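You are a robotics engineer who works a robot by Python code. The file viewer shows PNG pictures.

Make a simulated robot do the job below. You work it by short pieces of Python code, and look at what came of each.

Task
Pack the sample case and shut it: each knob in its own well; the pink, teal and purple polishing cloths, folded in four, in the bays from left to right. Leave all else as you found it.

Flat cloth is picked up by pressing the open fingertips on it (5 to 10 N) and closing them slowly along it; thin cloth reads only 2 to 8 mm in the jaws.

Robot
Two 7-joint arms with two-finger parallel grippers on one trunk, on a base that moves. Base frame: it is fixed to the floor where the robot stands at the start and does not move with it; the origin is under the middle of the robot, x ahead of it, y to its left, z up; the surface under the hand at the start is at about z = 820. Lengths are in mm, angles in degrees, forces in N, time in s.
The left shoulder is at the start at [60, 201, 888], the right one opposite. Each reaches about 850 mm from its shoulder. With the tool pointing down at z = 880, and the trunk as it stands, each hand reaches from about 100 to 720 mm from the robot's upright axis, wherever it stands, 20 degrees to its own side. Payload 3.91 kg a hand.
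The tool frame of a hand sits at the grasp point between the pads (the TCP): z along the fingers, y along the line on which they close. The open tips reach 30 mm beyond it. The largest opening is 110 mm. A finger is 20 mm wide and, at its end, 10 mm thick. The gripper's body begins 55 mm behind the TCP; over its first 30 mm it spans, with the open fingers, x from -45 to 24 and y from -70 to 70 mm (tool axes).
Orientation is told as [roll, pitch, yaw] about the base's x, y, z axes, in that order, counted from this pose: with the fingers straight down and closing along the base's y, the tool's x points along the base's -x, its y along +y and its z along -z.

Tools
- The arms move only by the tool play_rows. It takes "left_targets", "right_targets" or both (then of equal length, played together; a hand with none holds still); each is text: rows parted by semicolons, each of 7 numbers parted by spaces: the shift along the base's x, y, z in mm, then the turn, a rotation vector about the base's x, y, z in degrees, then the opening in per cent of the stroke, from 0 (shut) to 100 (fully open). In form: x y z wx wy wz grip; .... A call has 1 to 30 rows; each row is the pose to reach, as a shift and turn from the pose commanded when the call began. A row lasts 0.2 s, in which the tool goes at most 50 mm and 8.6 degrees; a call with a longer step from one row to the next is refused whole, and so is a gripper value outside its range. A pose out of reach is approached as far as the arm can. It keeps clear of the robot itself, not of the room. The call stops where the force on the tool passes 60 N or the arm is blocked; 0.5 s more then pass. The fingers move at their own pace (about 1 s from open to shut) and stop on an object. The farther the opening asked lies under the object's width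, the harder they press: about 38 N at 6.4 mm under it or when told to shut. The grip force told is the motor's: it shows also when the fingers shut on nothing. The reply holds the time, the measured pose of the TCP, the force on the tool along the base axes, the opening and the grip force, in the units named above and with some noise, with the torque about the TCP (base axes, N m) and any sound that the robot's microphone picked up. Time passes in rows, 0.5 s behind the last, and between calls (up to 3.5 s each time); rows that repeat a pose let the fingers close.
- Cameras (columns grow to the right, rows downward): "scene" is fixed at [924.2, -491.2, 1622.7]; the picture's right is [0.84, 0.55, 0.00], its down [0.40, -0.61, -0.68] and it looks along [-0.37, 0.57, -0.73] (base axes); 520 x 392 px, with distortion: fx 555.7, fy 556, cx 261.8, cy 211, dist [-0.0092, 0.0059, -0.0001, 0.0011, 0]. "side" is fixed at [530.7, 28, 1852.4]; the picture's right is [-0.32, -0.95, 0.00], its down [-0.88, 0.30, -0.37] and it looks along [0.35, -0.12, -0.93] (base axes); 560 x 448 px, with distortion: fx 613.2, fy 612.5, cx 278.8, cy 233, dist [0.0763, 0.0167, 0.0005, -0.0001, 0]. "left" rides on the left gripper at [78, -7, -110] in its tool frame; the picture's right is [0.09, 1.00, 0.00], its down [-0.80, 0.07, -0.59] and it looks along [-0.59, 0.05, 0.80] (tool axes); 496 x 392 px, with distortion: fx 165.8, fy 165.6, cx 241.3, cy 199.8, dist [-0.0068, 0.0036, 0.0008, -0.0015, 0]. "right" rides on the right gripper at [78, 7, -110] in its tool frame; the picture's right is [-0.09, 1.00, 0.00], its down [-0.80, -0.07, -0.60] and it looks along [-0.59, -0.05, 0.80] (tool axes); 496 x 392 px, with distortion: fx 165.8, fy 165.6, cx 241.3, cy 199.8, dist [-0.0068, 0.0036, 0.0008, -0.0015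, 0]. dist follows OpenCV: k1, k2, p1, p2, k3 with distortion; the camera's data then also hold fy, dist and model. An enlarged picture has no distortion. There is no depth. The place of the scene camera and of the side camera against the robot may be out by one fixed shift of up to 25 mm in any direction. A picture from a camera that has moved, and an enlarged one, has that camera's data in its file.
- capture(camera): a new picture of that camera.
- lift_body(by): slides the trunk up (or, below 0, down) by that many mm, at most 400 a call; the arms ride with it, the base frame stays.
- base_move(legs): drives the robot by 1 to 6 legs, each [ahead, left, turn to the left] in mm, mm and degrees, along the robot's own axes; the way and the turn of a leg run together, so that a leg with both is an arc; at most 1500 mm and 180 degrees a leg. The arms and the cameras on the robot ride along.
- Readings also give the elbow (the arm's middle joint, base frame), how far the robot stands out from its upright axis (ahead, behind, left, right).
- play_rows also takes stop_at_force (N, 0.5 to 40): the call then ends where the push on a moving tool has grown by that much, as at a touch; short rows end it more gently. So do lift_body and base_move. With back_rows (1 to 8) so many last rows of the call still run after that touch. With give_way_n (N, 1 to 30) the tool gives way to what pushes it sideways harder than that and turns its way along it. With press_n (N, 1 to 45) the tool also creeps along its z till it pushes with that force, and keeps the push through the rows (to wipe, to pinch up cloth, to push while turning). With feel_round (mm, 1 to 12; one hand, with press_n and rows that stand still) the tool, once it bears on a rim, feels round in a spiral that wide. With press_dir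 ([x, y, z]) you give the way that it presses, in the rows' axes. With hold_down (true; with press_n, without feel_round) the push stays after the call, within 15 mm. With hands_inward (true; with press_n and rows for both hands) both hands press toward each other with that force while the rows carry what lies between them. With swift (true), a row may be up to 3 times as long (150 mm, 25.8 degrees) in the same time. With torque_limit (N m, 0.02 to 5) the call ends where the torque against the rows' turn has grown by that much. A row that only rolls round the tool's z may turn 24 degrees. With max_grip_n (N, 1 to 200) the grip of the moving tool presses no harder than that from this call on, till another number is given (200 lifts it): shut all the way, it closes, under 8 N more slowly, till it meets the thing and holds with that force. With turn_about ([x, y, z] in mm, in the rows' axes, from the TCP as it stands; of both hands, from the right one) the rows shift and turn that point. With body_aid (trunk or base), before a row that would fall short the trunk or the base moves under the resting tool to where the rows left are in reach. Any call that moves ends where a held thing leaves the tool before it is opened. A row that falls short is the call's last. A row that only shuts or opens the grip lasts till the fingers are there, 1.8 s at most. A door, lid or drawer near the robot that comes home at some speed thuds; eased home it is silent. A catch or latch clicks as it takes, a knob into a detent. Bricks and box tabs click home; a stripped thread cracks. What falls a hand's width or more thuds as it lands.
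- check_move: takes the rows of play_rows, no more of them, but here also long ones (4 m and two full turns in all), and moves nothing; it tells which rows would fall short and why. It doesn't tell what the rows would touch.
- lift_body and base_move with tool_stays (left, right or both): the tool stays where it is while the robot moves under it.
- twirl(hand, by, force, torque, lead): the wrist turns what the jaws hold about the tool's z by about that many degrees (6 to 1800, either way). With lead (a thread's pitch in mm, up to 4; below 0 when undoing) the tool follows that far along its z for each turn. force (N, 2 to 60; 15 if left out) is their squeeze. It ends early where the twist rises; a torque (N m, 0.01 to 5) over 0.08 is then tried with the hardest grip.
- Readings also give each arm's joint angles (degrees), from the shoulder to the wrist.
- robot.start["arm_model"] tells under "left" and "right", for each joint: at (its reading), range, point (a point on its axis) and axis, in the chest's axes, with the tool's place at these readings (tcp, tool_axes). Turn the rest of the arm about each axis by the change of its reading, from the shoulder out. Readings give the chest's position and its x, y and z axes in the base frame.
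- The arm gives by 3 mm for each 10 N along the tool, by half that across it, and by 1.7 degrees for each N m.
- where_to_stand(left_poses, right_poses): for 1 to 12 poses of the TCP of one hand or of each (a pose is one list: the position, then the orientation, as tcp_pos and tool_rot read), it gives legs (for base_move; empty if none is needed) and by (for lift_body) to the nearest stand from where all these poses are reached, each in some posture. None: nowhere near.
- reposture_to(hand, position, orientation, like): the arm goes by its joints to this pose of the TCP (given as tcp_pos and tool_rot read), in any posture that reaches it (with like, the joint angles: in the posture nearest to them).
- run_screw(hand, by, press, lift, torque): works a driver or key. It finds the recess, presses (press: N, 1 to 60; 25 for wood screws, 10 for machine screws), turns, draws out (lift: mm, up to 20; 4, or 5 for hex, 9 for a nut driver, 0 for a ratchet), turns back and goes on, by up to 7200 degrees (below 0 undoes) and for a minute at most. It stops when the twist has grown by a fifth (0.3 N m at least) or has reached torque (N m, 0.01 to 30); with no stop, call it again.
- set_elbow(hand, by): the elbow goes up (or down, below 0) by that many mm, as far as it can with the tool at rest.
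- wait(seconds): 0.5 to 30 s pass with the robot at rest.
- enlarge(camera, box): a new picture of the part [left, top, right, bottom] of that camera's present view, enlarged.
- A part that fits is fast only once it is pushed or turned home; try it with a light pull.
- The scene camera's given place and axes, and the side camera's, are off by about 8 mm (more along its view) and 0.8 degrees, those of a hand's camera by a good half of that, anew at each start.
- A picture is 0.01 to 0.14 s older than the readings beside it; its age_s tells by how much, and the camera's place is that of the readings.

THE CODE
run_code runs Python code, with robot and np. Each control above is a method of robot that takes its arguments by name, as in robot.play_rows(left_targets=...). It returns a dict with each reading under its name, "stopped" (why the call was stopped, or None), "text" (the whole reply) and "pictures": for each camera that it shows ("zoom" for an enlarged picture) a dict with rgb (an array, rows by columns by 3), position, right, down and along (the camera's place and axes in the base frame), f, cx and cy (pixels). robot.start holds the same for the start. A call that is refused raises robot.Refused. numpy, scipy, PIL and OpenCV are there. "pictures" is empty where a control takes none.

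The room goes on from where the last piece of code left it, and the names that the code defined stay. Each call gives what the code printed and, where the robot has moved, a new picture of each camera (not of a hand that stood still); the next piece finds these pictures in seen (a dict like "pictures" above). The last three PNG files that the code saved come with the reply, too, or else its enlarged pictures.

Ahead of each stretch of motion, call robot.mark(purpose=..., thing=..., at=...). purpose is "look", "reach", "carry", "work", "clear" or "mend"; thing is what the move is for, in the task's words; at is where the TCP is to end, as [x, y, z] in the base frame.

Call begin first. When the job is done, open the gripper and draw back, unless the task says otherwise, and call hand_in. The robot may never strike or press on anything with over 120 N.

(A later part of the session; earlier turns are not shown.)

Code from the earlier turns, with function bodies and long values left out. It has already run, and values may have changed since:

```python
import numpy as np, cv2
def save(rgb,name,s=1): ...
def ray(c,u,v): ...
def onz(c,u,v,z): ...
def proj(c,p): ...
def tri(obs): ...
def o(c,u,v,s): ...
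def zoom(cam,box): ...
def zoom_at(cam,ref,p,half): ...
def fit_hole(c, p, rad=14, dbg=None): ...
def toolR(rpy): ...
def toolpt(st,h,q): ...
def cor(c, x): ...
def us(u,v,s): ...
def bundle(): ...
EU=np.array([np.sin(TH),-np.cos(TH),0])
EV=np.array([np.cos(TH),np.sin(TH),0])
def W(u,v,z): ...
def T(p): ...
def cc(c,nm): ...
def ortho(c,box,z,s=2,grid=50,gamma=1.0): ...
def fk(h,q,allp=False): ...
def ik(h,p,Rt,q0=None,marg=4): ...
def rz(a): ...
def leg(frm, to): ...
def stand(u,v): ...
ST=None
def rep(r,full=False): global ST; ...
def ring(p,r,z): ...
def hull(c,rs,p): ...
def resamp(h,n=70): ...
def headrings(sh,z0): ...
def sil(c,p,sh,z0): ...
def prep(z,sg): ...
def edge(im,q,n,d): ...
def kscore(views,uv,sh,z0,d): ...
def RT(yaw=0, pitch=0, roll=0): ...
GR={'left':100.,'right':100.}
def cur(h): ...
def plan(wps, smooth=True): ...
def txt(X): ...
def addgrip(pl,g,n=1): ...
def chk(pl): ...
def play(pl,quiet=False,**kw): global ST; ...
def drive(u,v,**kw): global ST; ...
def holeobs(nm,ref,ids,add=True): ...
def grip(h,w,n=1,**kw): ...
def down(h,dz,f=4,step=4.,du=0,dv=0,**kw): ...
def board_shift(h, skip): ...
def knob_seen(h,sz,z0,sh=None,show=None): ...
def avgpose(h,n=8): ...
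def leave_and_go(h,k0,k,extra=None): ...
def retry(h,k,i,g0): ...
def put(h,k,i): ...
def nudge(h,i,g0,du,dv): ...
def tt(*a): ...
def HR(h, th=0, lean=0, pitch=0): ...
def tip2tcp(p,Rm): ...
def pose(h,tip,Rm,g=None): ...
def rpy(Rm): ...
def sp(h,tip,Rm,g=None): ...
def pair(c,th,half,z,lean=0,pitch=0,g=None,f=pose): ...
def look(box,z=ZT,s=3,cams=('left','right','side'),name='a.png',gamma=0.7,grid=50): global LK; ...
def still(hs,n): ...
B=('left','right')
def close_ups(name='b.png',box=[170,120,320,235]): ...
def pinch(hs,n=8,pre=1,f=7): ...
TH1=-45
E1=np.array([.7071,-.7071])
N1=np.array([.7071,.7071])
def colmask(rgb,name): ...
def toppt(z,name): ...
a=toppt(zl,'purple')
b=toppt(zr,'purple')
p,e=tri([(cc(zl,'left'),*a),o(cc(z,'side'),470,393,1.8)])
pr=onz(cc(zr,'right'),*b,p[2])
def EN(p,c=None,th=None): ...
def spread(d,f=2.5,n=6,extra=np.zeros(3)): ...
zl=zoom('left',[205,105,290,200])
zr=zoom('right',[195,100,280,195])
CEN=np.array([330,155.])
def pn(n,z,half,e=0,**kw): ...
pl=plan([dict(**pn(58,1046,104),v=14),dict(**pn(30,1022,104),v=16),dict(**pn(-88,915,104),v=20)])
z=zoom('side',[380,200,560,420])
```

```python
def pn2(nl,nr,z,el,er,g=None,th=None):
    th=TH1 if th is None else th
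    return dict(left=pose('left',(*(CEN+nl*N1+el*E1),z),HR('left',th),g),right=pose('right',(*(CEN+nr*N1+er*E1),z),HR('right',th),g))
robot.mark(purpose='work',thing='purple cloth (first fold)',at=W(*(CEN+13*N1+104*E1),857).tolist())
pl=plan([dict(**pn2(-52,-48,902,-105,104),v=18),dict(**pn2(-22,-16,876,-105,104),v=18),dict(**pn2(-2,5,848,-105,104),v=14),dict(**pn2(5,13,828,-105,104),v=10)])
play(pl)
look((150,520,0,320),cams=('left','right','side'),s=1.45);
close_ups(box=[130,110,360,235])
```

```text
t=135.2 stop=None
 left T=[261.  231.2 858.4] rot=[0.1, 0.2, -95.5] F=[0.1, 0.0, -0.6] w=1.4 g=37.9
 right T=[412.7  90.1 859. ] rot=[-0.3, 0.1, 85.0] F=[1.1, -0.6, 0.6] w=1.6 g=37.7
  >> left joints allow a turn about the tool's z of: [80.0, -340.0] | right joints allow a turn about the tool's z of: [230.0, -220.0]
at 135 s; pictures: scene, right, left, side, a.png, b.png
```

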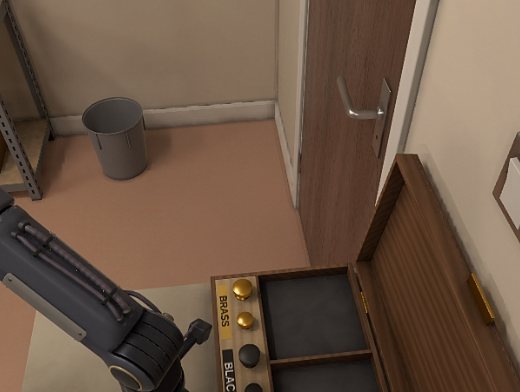

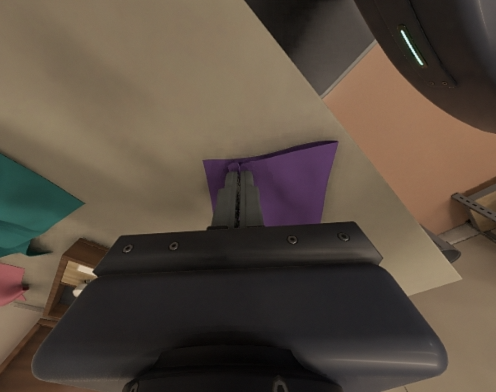

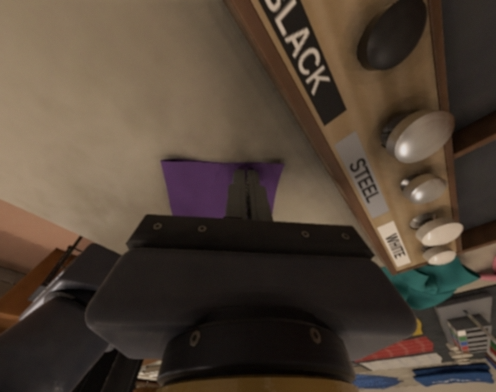

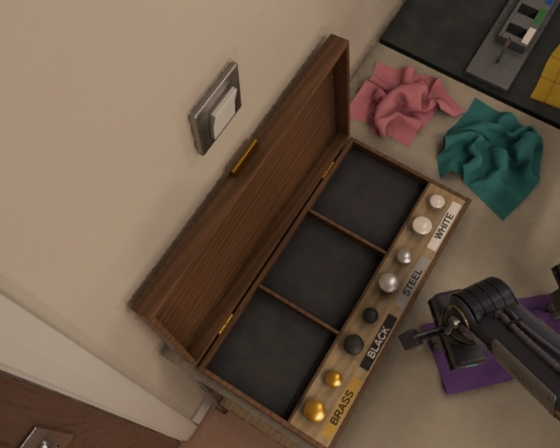

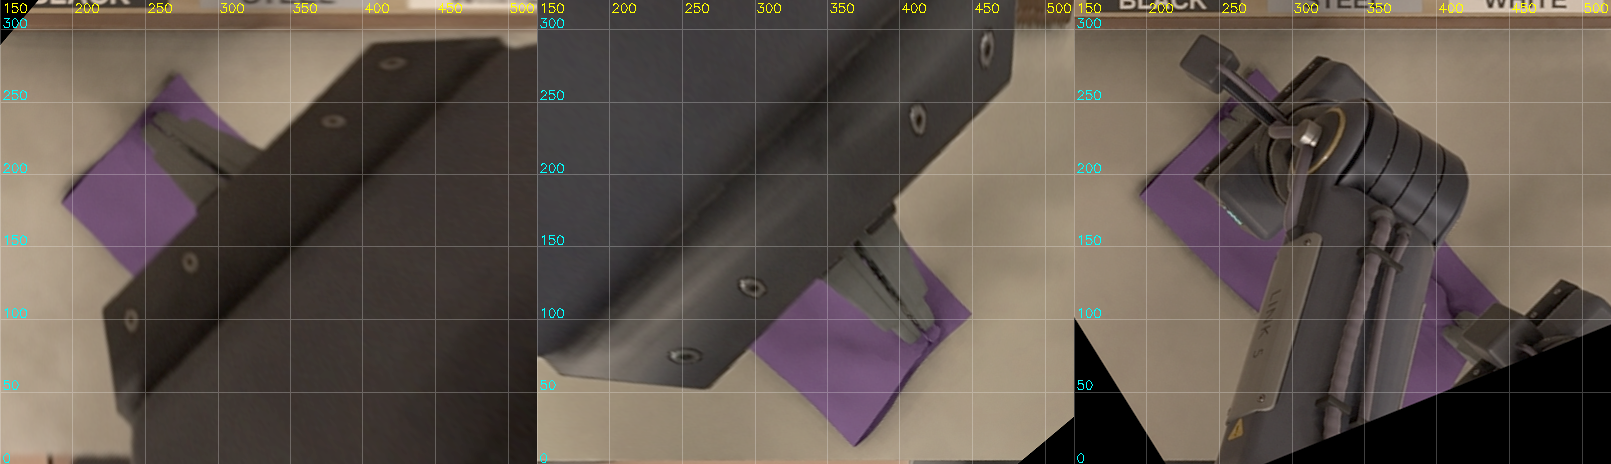

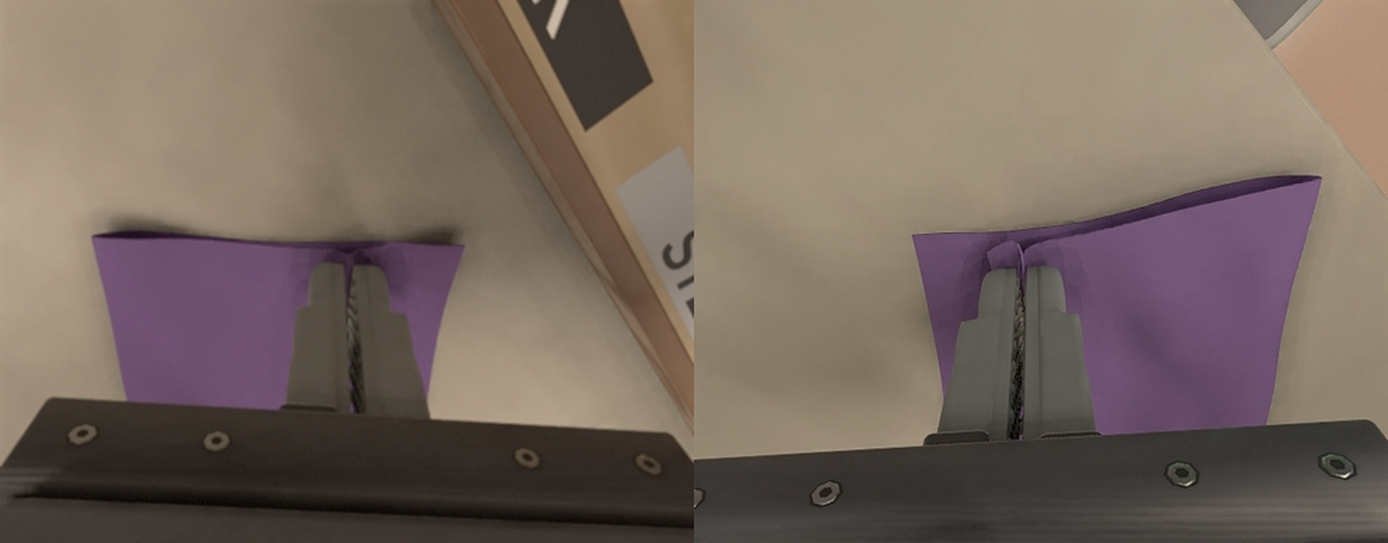

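```python
def unpinch(dirs,w,pre=4,n=7,f=3):
    pl={}
    for h,d in dirs.items():
        d3=EU*d[0]+EV*d[1]; wh=w[h] if isinstance(w,dict) else w
        pl[h]=np.array([[0,0,0,0,0,0,0]]*pre+[[*(d3*wh/2*(i+1)/n),0,0,0,wh/1.1*(i+1)/n] for i in range(n)]+[[*(d3*wh/2),0,0,0,wh/1.1]])
    return play(pl,press_n=f)
unpinch({'left':N1,'right':N1},{'left':32,'right':28})
close_ups(box=[130,110,360,235])
```

```text
t=138.0 stop=None
 left T=[271.2 242.5 852.5] rot=[0.0, 0.2, -95.4] F=[-0.3, 0.1, 3.6] w=31.5 g=0.0
 right T=[423.7  99.6 852.9] rot=[0.1, 0.3, 85.1] F=[0.5, -0.8, 0.4] w=27.6 g=0.6
  >> left joints allow a turn about the tool's z of: [80.0, -340.0] | right joints allow a turn about the tool's z of: [230.0, -220.0]
at 138 s; pictures: scene, right, left, side, b.png
```

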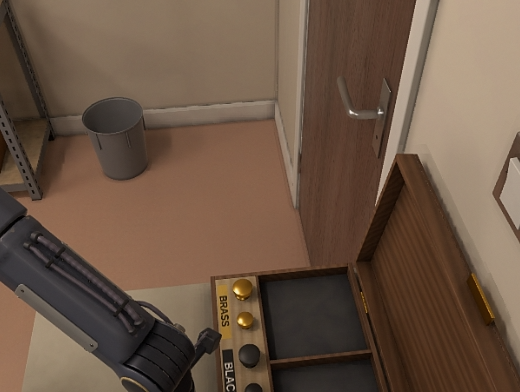

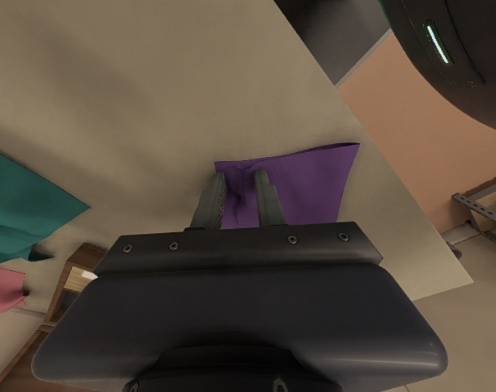

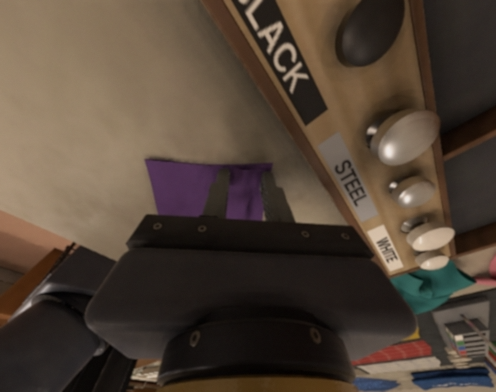

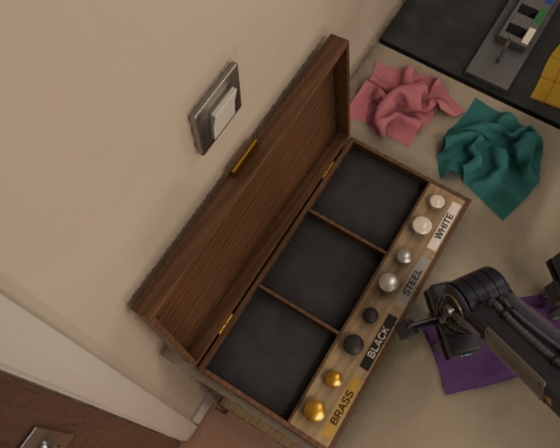

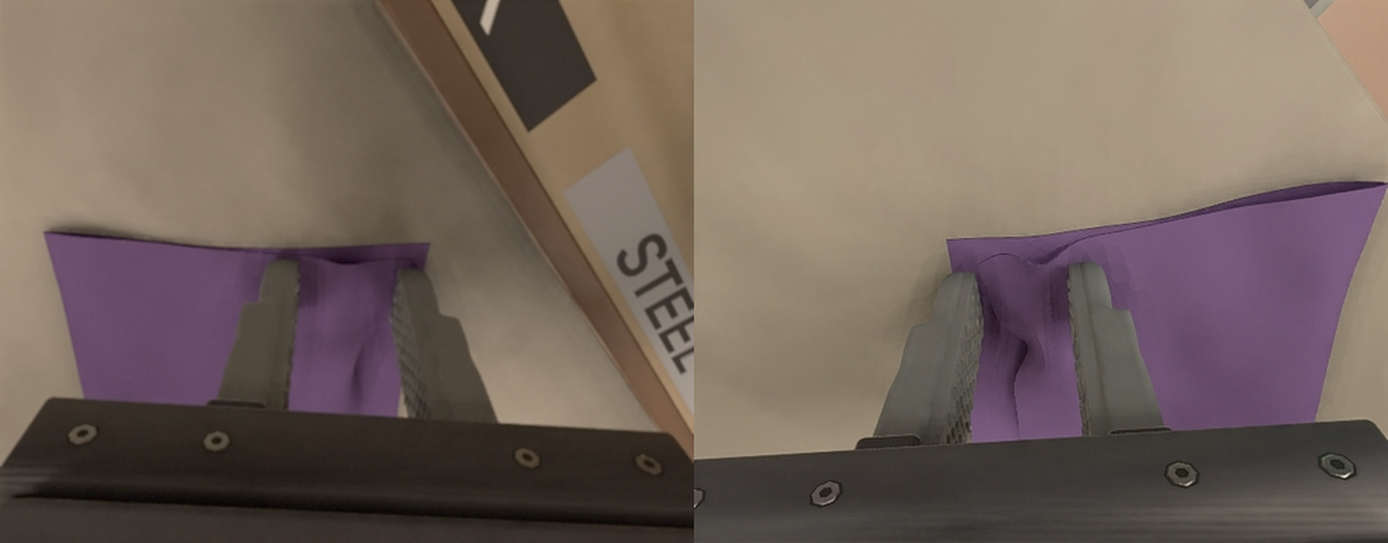

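```python
tl,tr=T(ST['left_tcp_pos']),T(ST['right_tcp_pos'])
def pq(e,n): return CEN+e*E1+n*N1
LEAN=12
robot.mark(purpose='reach',thing='purple cloth (near end of the strip)',at=W(*pq(96,32),852).tolist())
pl=plan([dict(left=((tl[0],tl[1],885),None,None),right=((tr[0],tr[1],885),None,None),v=16),
  dict(left=pose('left',(*pq(20,-55),925),HR('left',10,6),36),right=pose('right',(*pq(110,50),925),HR('right',10,6),36)),
  dict(left=pose('left',(*pq(96,-62),905),HR('left',45,LEAN),36),right=pose('right',(*pq(96,36),905),HR('right',45,LEAN),36))])
print(chk(pl)); play(pl)
look((170,490,0,300),cams=('left','right','side'),s=1.7);
z=zoom('side',[400,260,560,410]); save(np.clip((z['rgb']/255.)**.65*255,0,255),'b.png',2)
```

```text
every row is in reach
t=141.8 stop=None
 left T=[350.3  37.9 932.7] rot=[0.0, -12.0, -5.0] F=[0.5, 0.0, -1.2] w=35.5 g=0.0
 right T=[429.4 118.1 934.5] rot=[-0.1, -12.4, 175.2] F=[1.0, 0.7, 0.3] w=35.5 g=0.0
  >> left joints allow a turn about the tool's z of: [180.0, -170.0] | right joints allow a turn about the tool's z of: [320.0, -120.0]
at 142 s; pictures: scene, right, left, side, a.png, b.png
```

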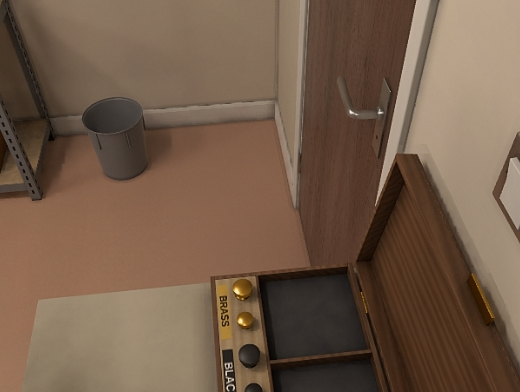

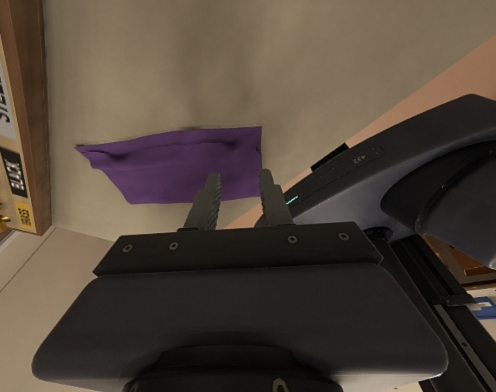

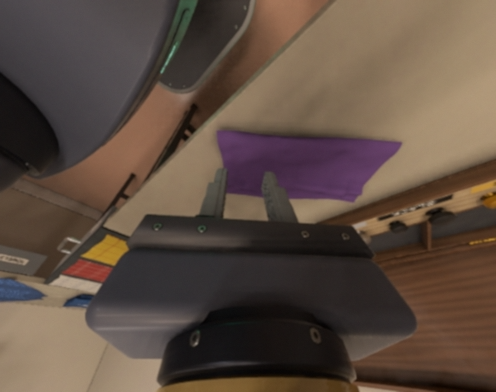

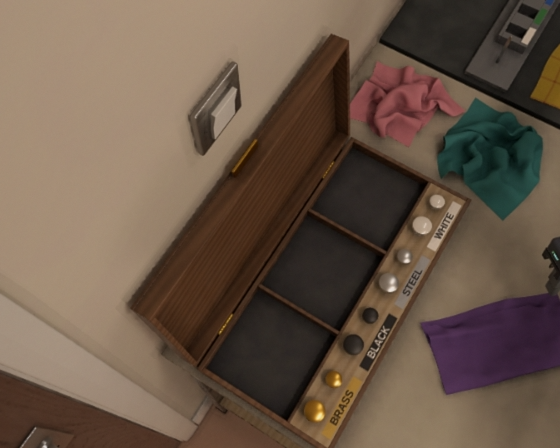

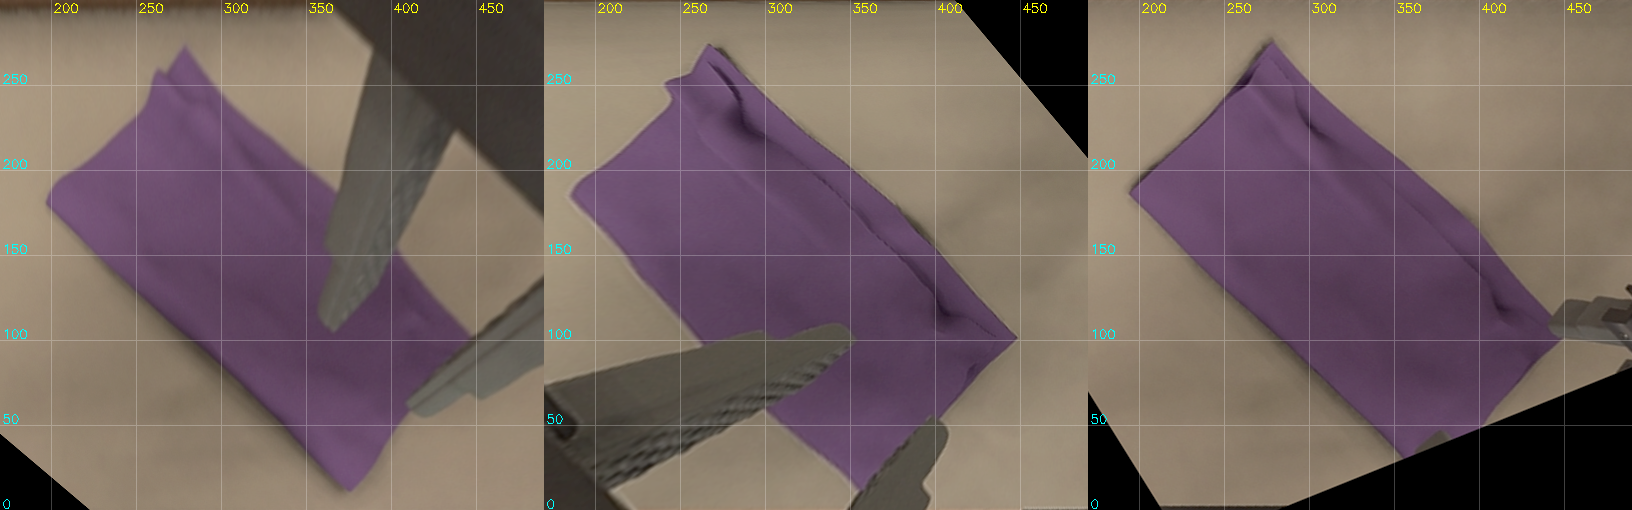

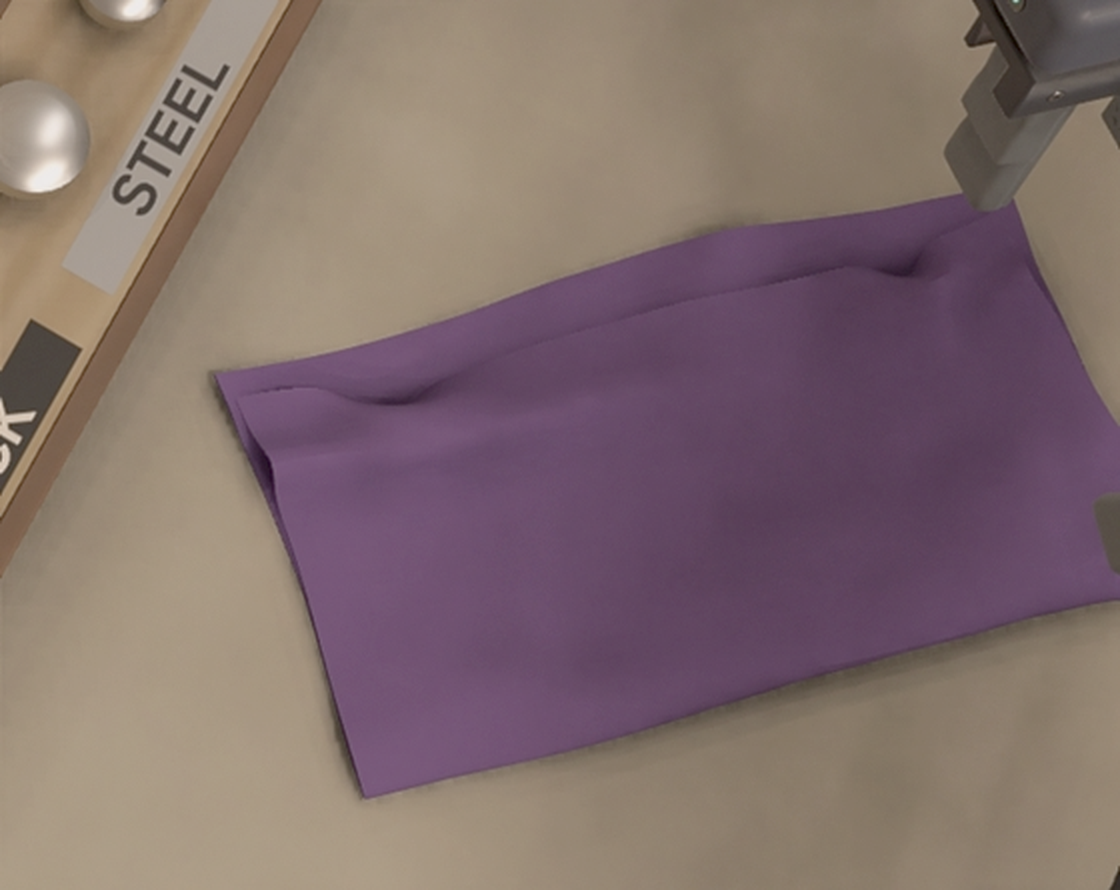

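```python
def gz(cam,box,name,s=2,g=0.6):
    z=zoom(cam,box); save(np.clip((z['rgb']/255.)**g*255,0,255),name,s); return z
gz('right',[70,115,180,200],'a.png');gz('right',[170,110,280,195],'b.png');gz('left',[205,115,410,215],'c.png',2.6);
```

```text
at 142 s; pictures: a.png, b.png, c.png
```

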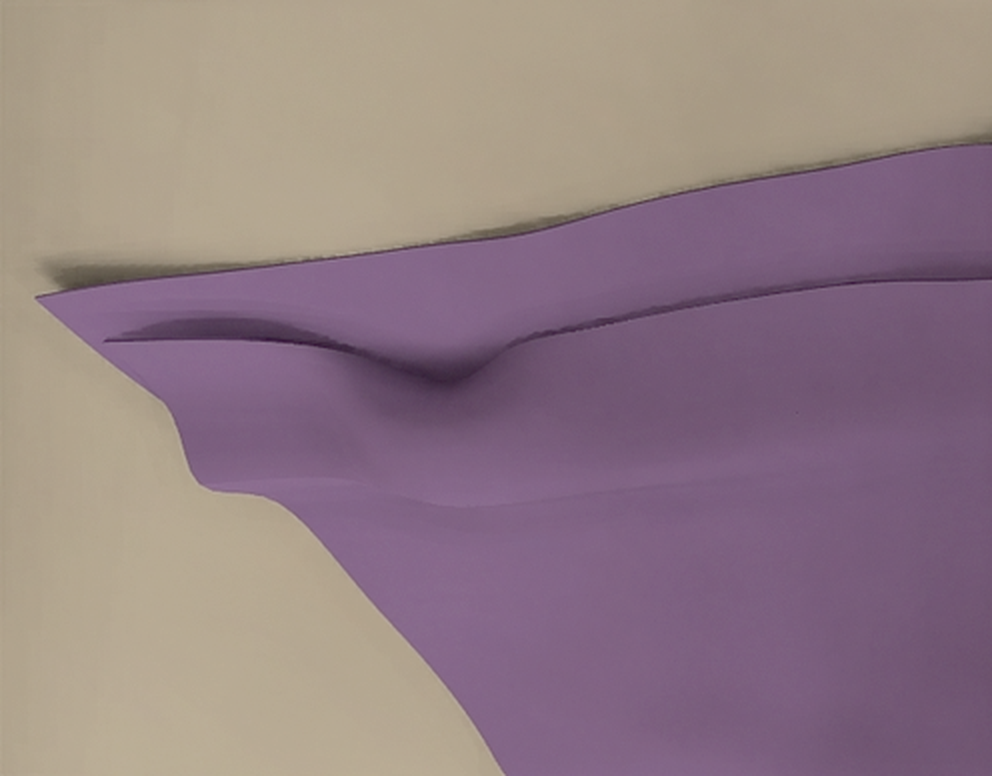

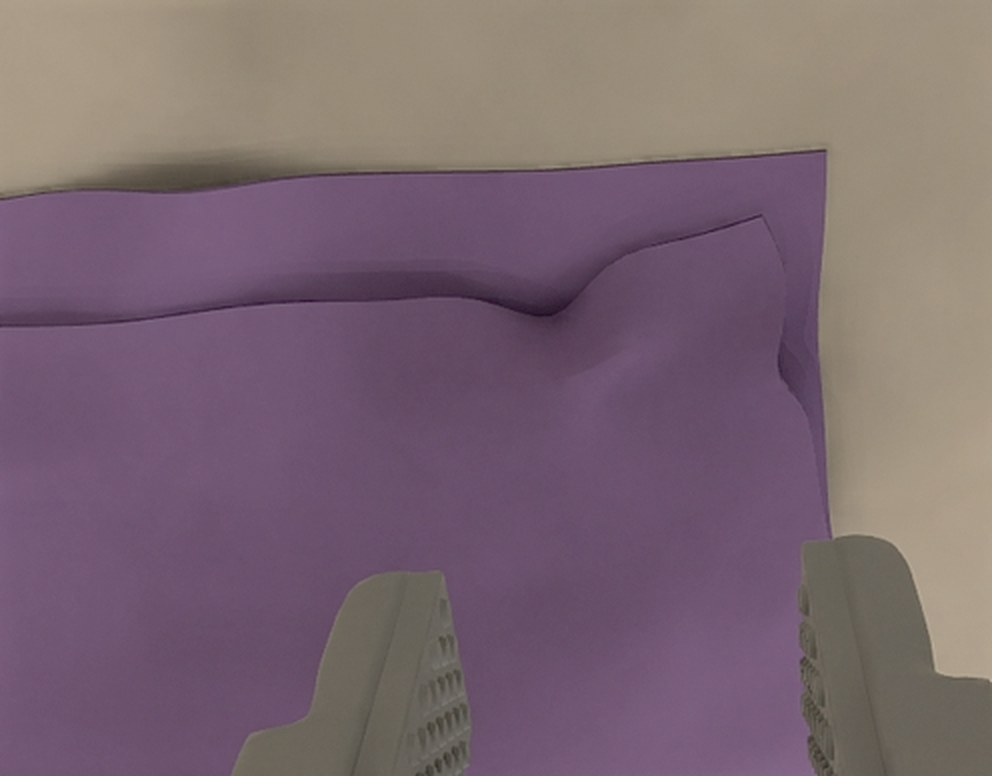

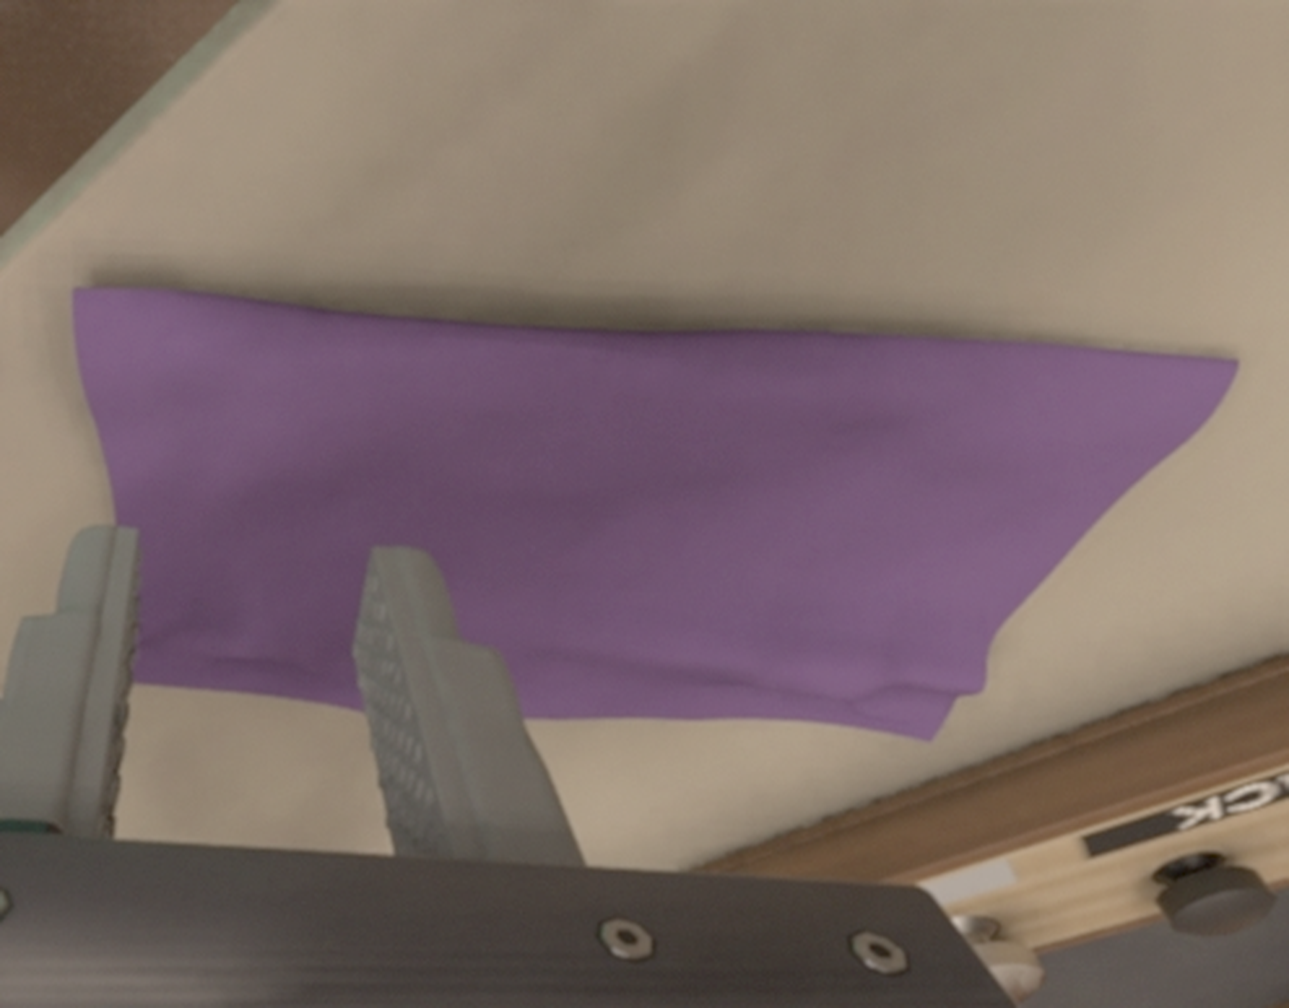

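```python
QL,QR=pq(100,-58),pq(94,15)
pl=plan([dict(left=pose('left',(*QL,831),HR('left',45,LEAN),36),right=pose('right',(*QR,831),HR('right',45,LEAN),36),v=20)])
print(chk(pl)); play(pl,quiet=True)
play(still(B,6),press_n=8)
close_ups('a.png')
def pinch(hs,n=8,pre=1,f=8):
    pl={h:np.array([[0,0,0,0,0,0,g] for g in [GR[h]]*pre+list(np.linspace(GR[h],0,n+1)[1:])+[0,0]],float) for h in hs}
    play(pl,press_n=f)
    if ST['stopped'] or min(ST[h+'_grip_force'] for h in hs)<25:
        for h in hs: GR[h]=0.
        play(still(hs,1))
```

```text
every row is in reach
  >> left joints allow a turn about the tool's z of: [220.0, -260.0] | right joints allow a turn about the tool's z of: [320.0, -120.0]
t=144.7 stop=None
 left T=[357.   40.4 852.7] rot=[-0.2, -11.9, -5.2] F=[-1.3, -0.3, 9.6] w=35.5 g=0.3
 right T=[409.1 102.2 853.1] rot=[0.2, -11.7, 174.5] F=[0.8, -0.5, 8.2] w=35.5 g=0.1
  >> left joints allow a turn about the tool's z of: [170.0, -160.0] | right joints allow a turn about the tool's z of: [160.0, -120.0]
at 145 s; pictures: scene, right, left, side, a.png
```

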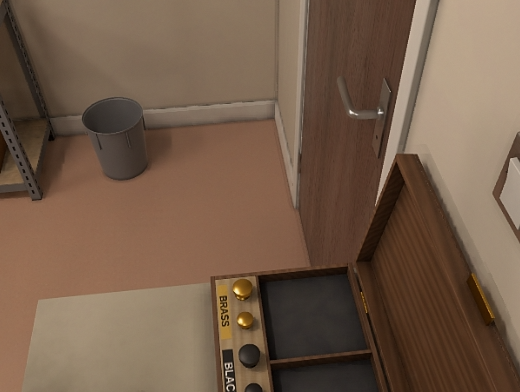

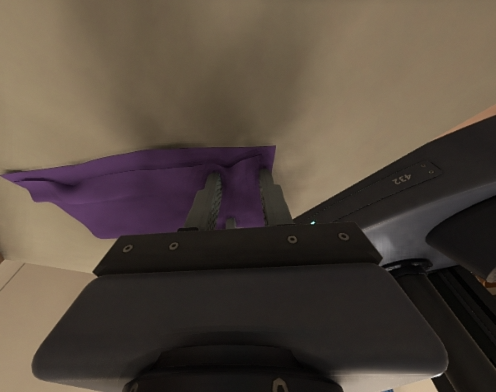

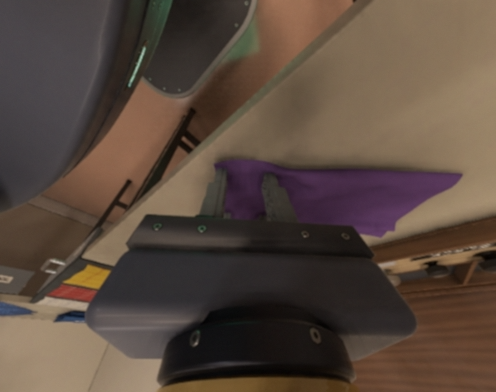

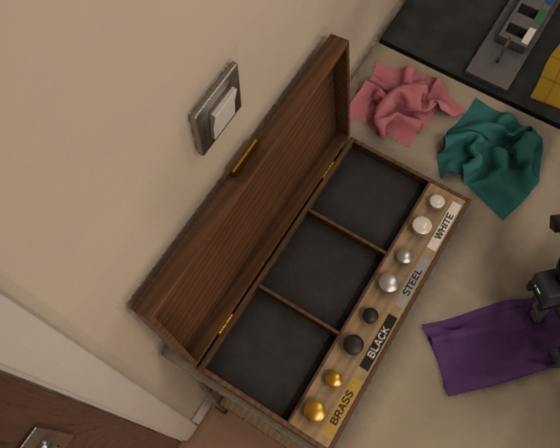

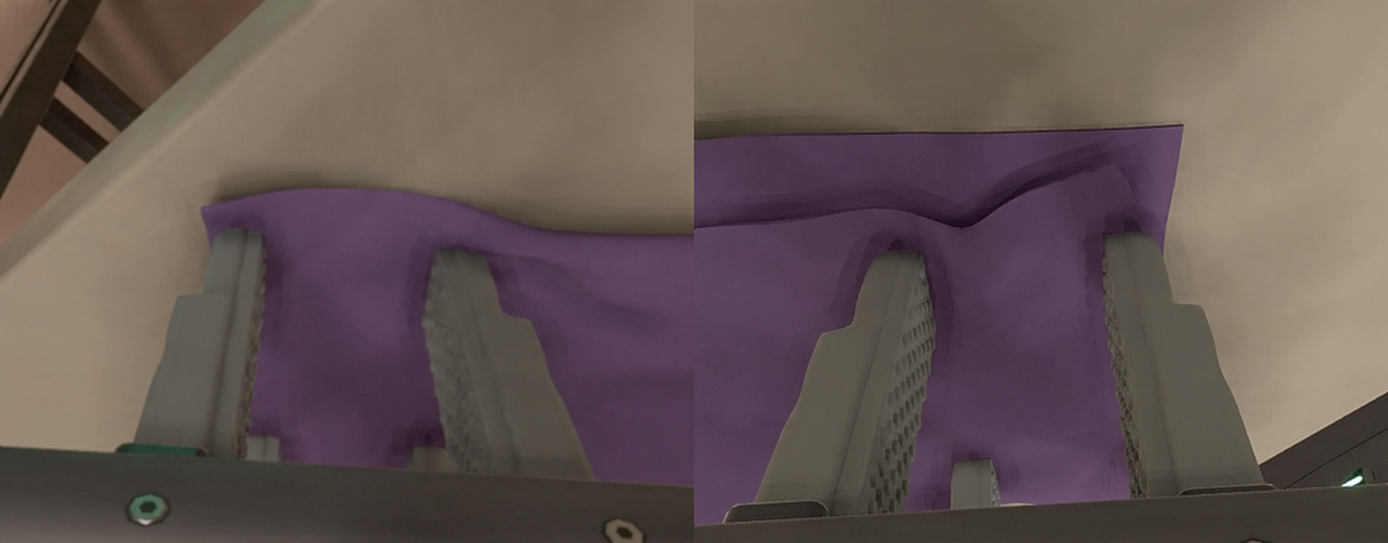

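```python
pinch(B)
close_ups('a.png')
```

```text
t=149.1 stop=None
 left T=[358.5  43.6 853.2] rot=[0.0, -12.5, -5.2] F=[1.9, 0.4, 8.2] w=2.1 g=38.1
 right T=[407.5 100.6 852.9] rot=[-0.1, -12.4, 174.4] F=[-3.2, 0.1, 8.8] w=2.2 g=38.5
  >> left joints allow a turn about the tool's z of: [160.0, -160.0] | right joints allow a turn about the tool's z of: [160.0, -120.0]
at 149 s; pictures: scene, right, left, side, a.png
```

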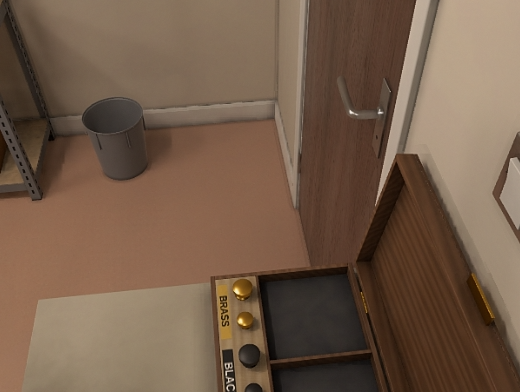

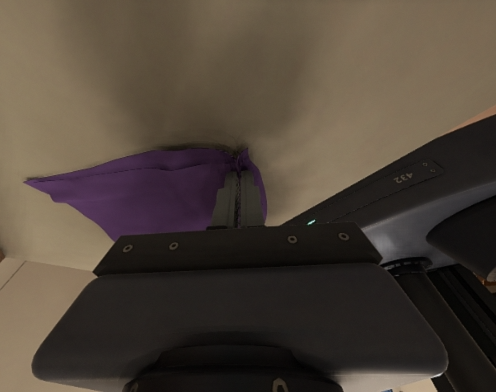

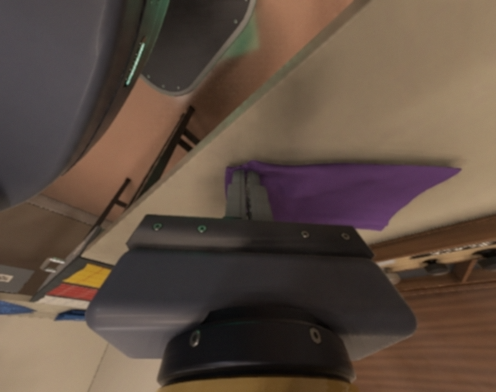

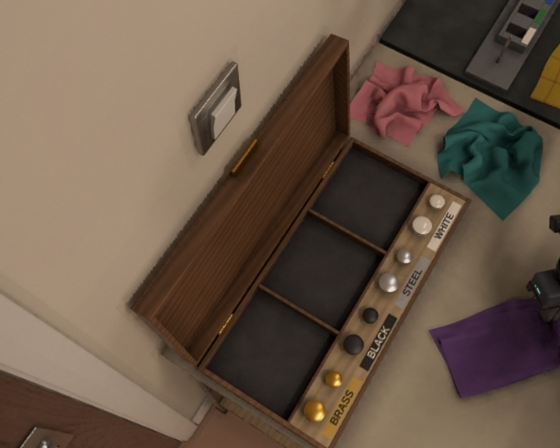

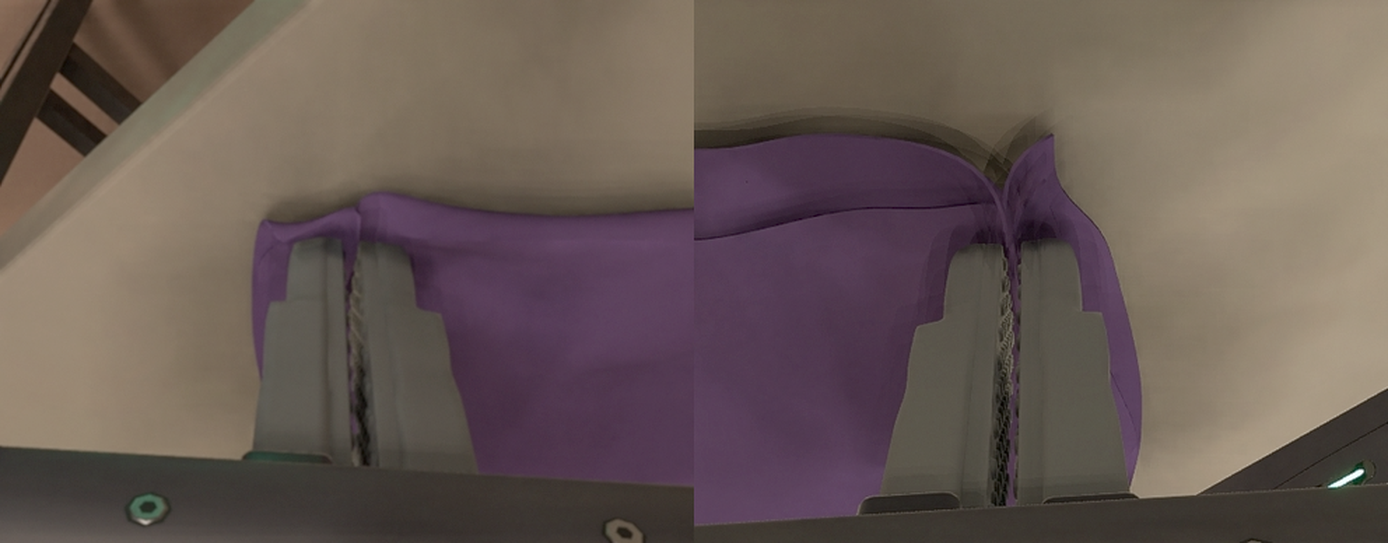

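```python
mid=pq(97,-21.5); HF=36.5
robot.mark(purpose='carry',thing='purple cloth',at=W(461,400,1130).tolist())
pl=plan([dict(**pair(mid-15*E1,45,HF,850,LEAN),v=16),dict(**pair(mid-160*E1,45,HF,1030,LEAN),v=30),dict(**pair((335,215),32,HF,1100,LEAN,5),v=28),dict(**pair((423,395),0,HF,1105,LEAN,20),v=26),dict(**pair((423,405),0,HF,1060,LEAN,20),v=14)])
print(chk(pl)); play(pl)
gz('side',[320,130,480,270],'a.png',1.8); close_ups('b.png',[170,70,320,235])
```

```text
every row is in reach
t=155.0 stop=None
 left T=[ 381.6  395.1 1085.4] rot=[20.2, -11.4, -54.2] F=[2.2, -2.7, -0.8] w=1.9 g=38.0
 right T=[ 464.5  395.6 1084.6] rot=[-20.3, -11.2, 134.5] F=[-0.9, 3.3, -0.7] w=2.2 g=38.1
  >> left joints allow a turn about the tool's z of: [110.0, -260.0] | right joints allow a turn about the tool's z of: [250.0, -110.0]
at 155 s; pictures: scene, right, left, side, a.png, b.png
```

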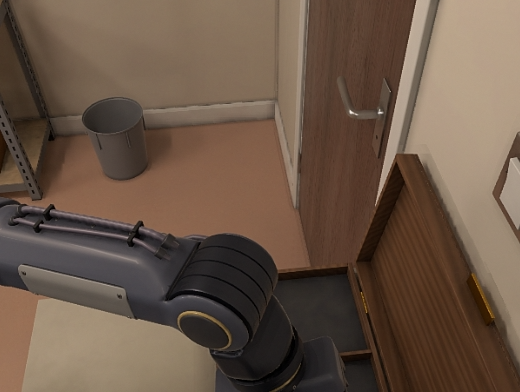

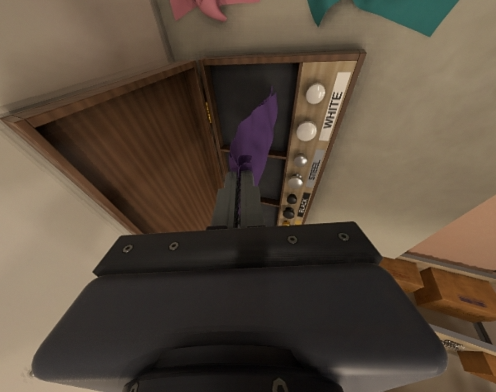

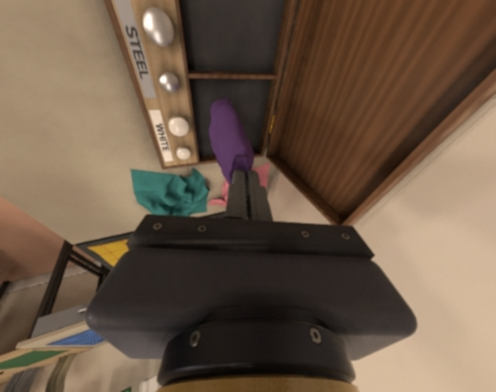

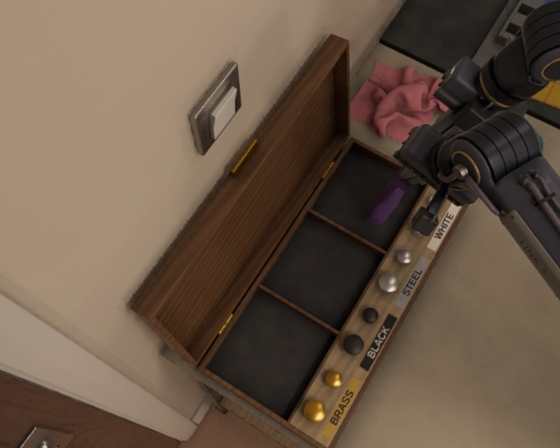

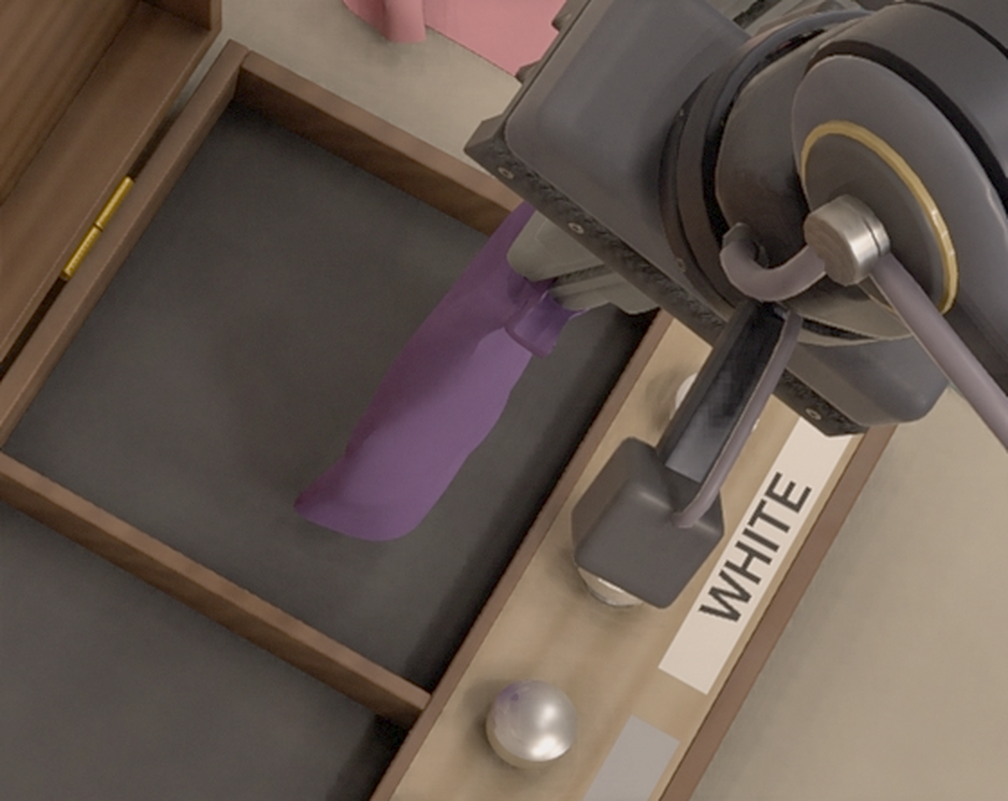

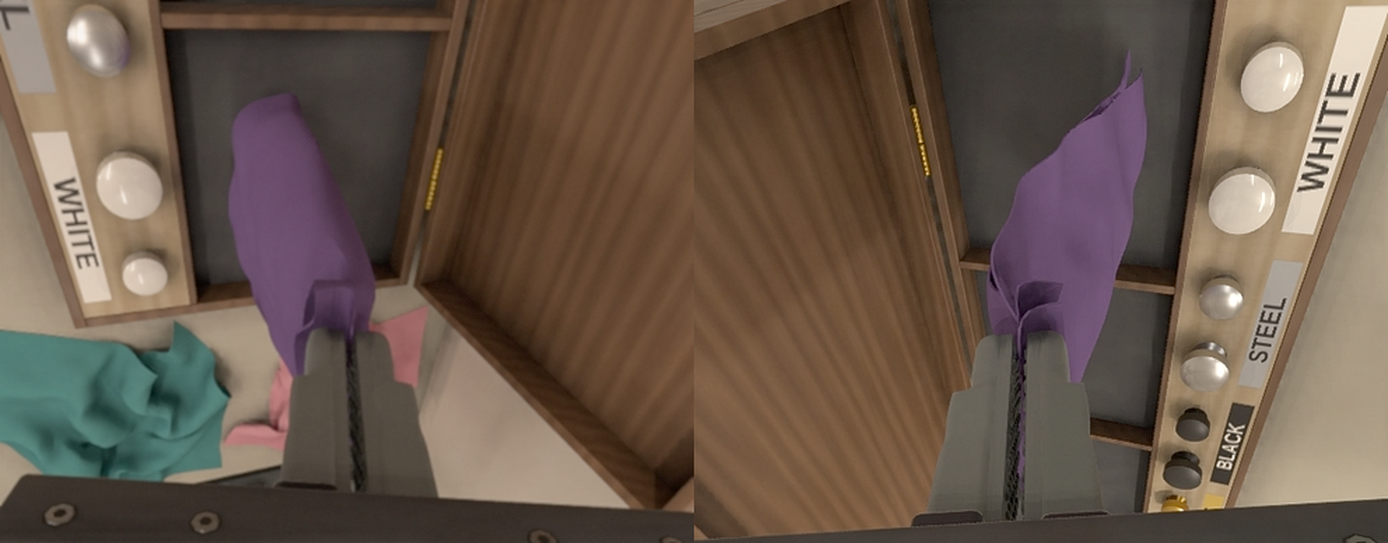

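```python
zs=gz('side',[345,170,425,235],'a.png',2); zl=gz('left',[185,85,275,160],'b.png',2); zr=gz('right',[215,75,305,150],'c.png',2)
```

```text
at 155 s; pictures: a.png, b.png, c.png
```

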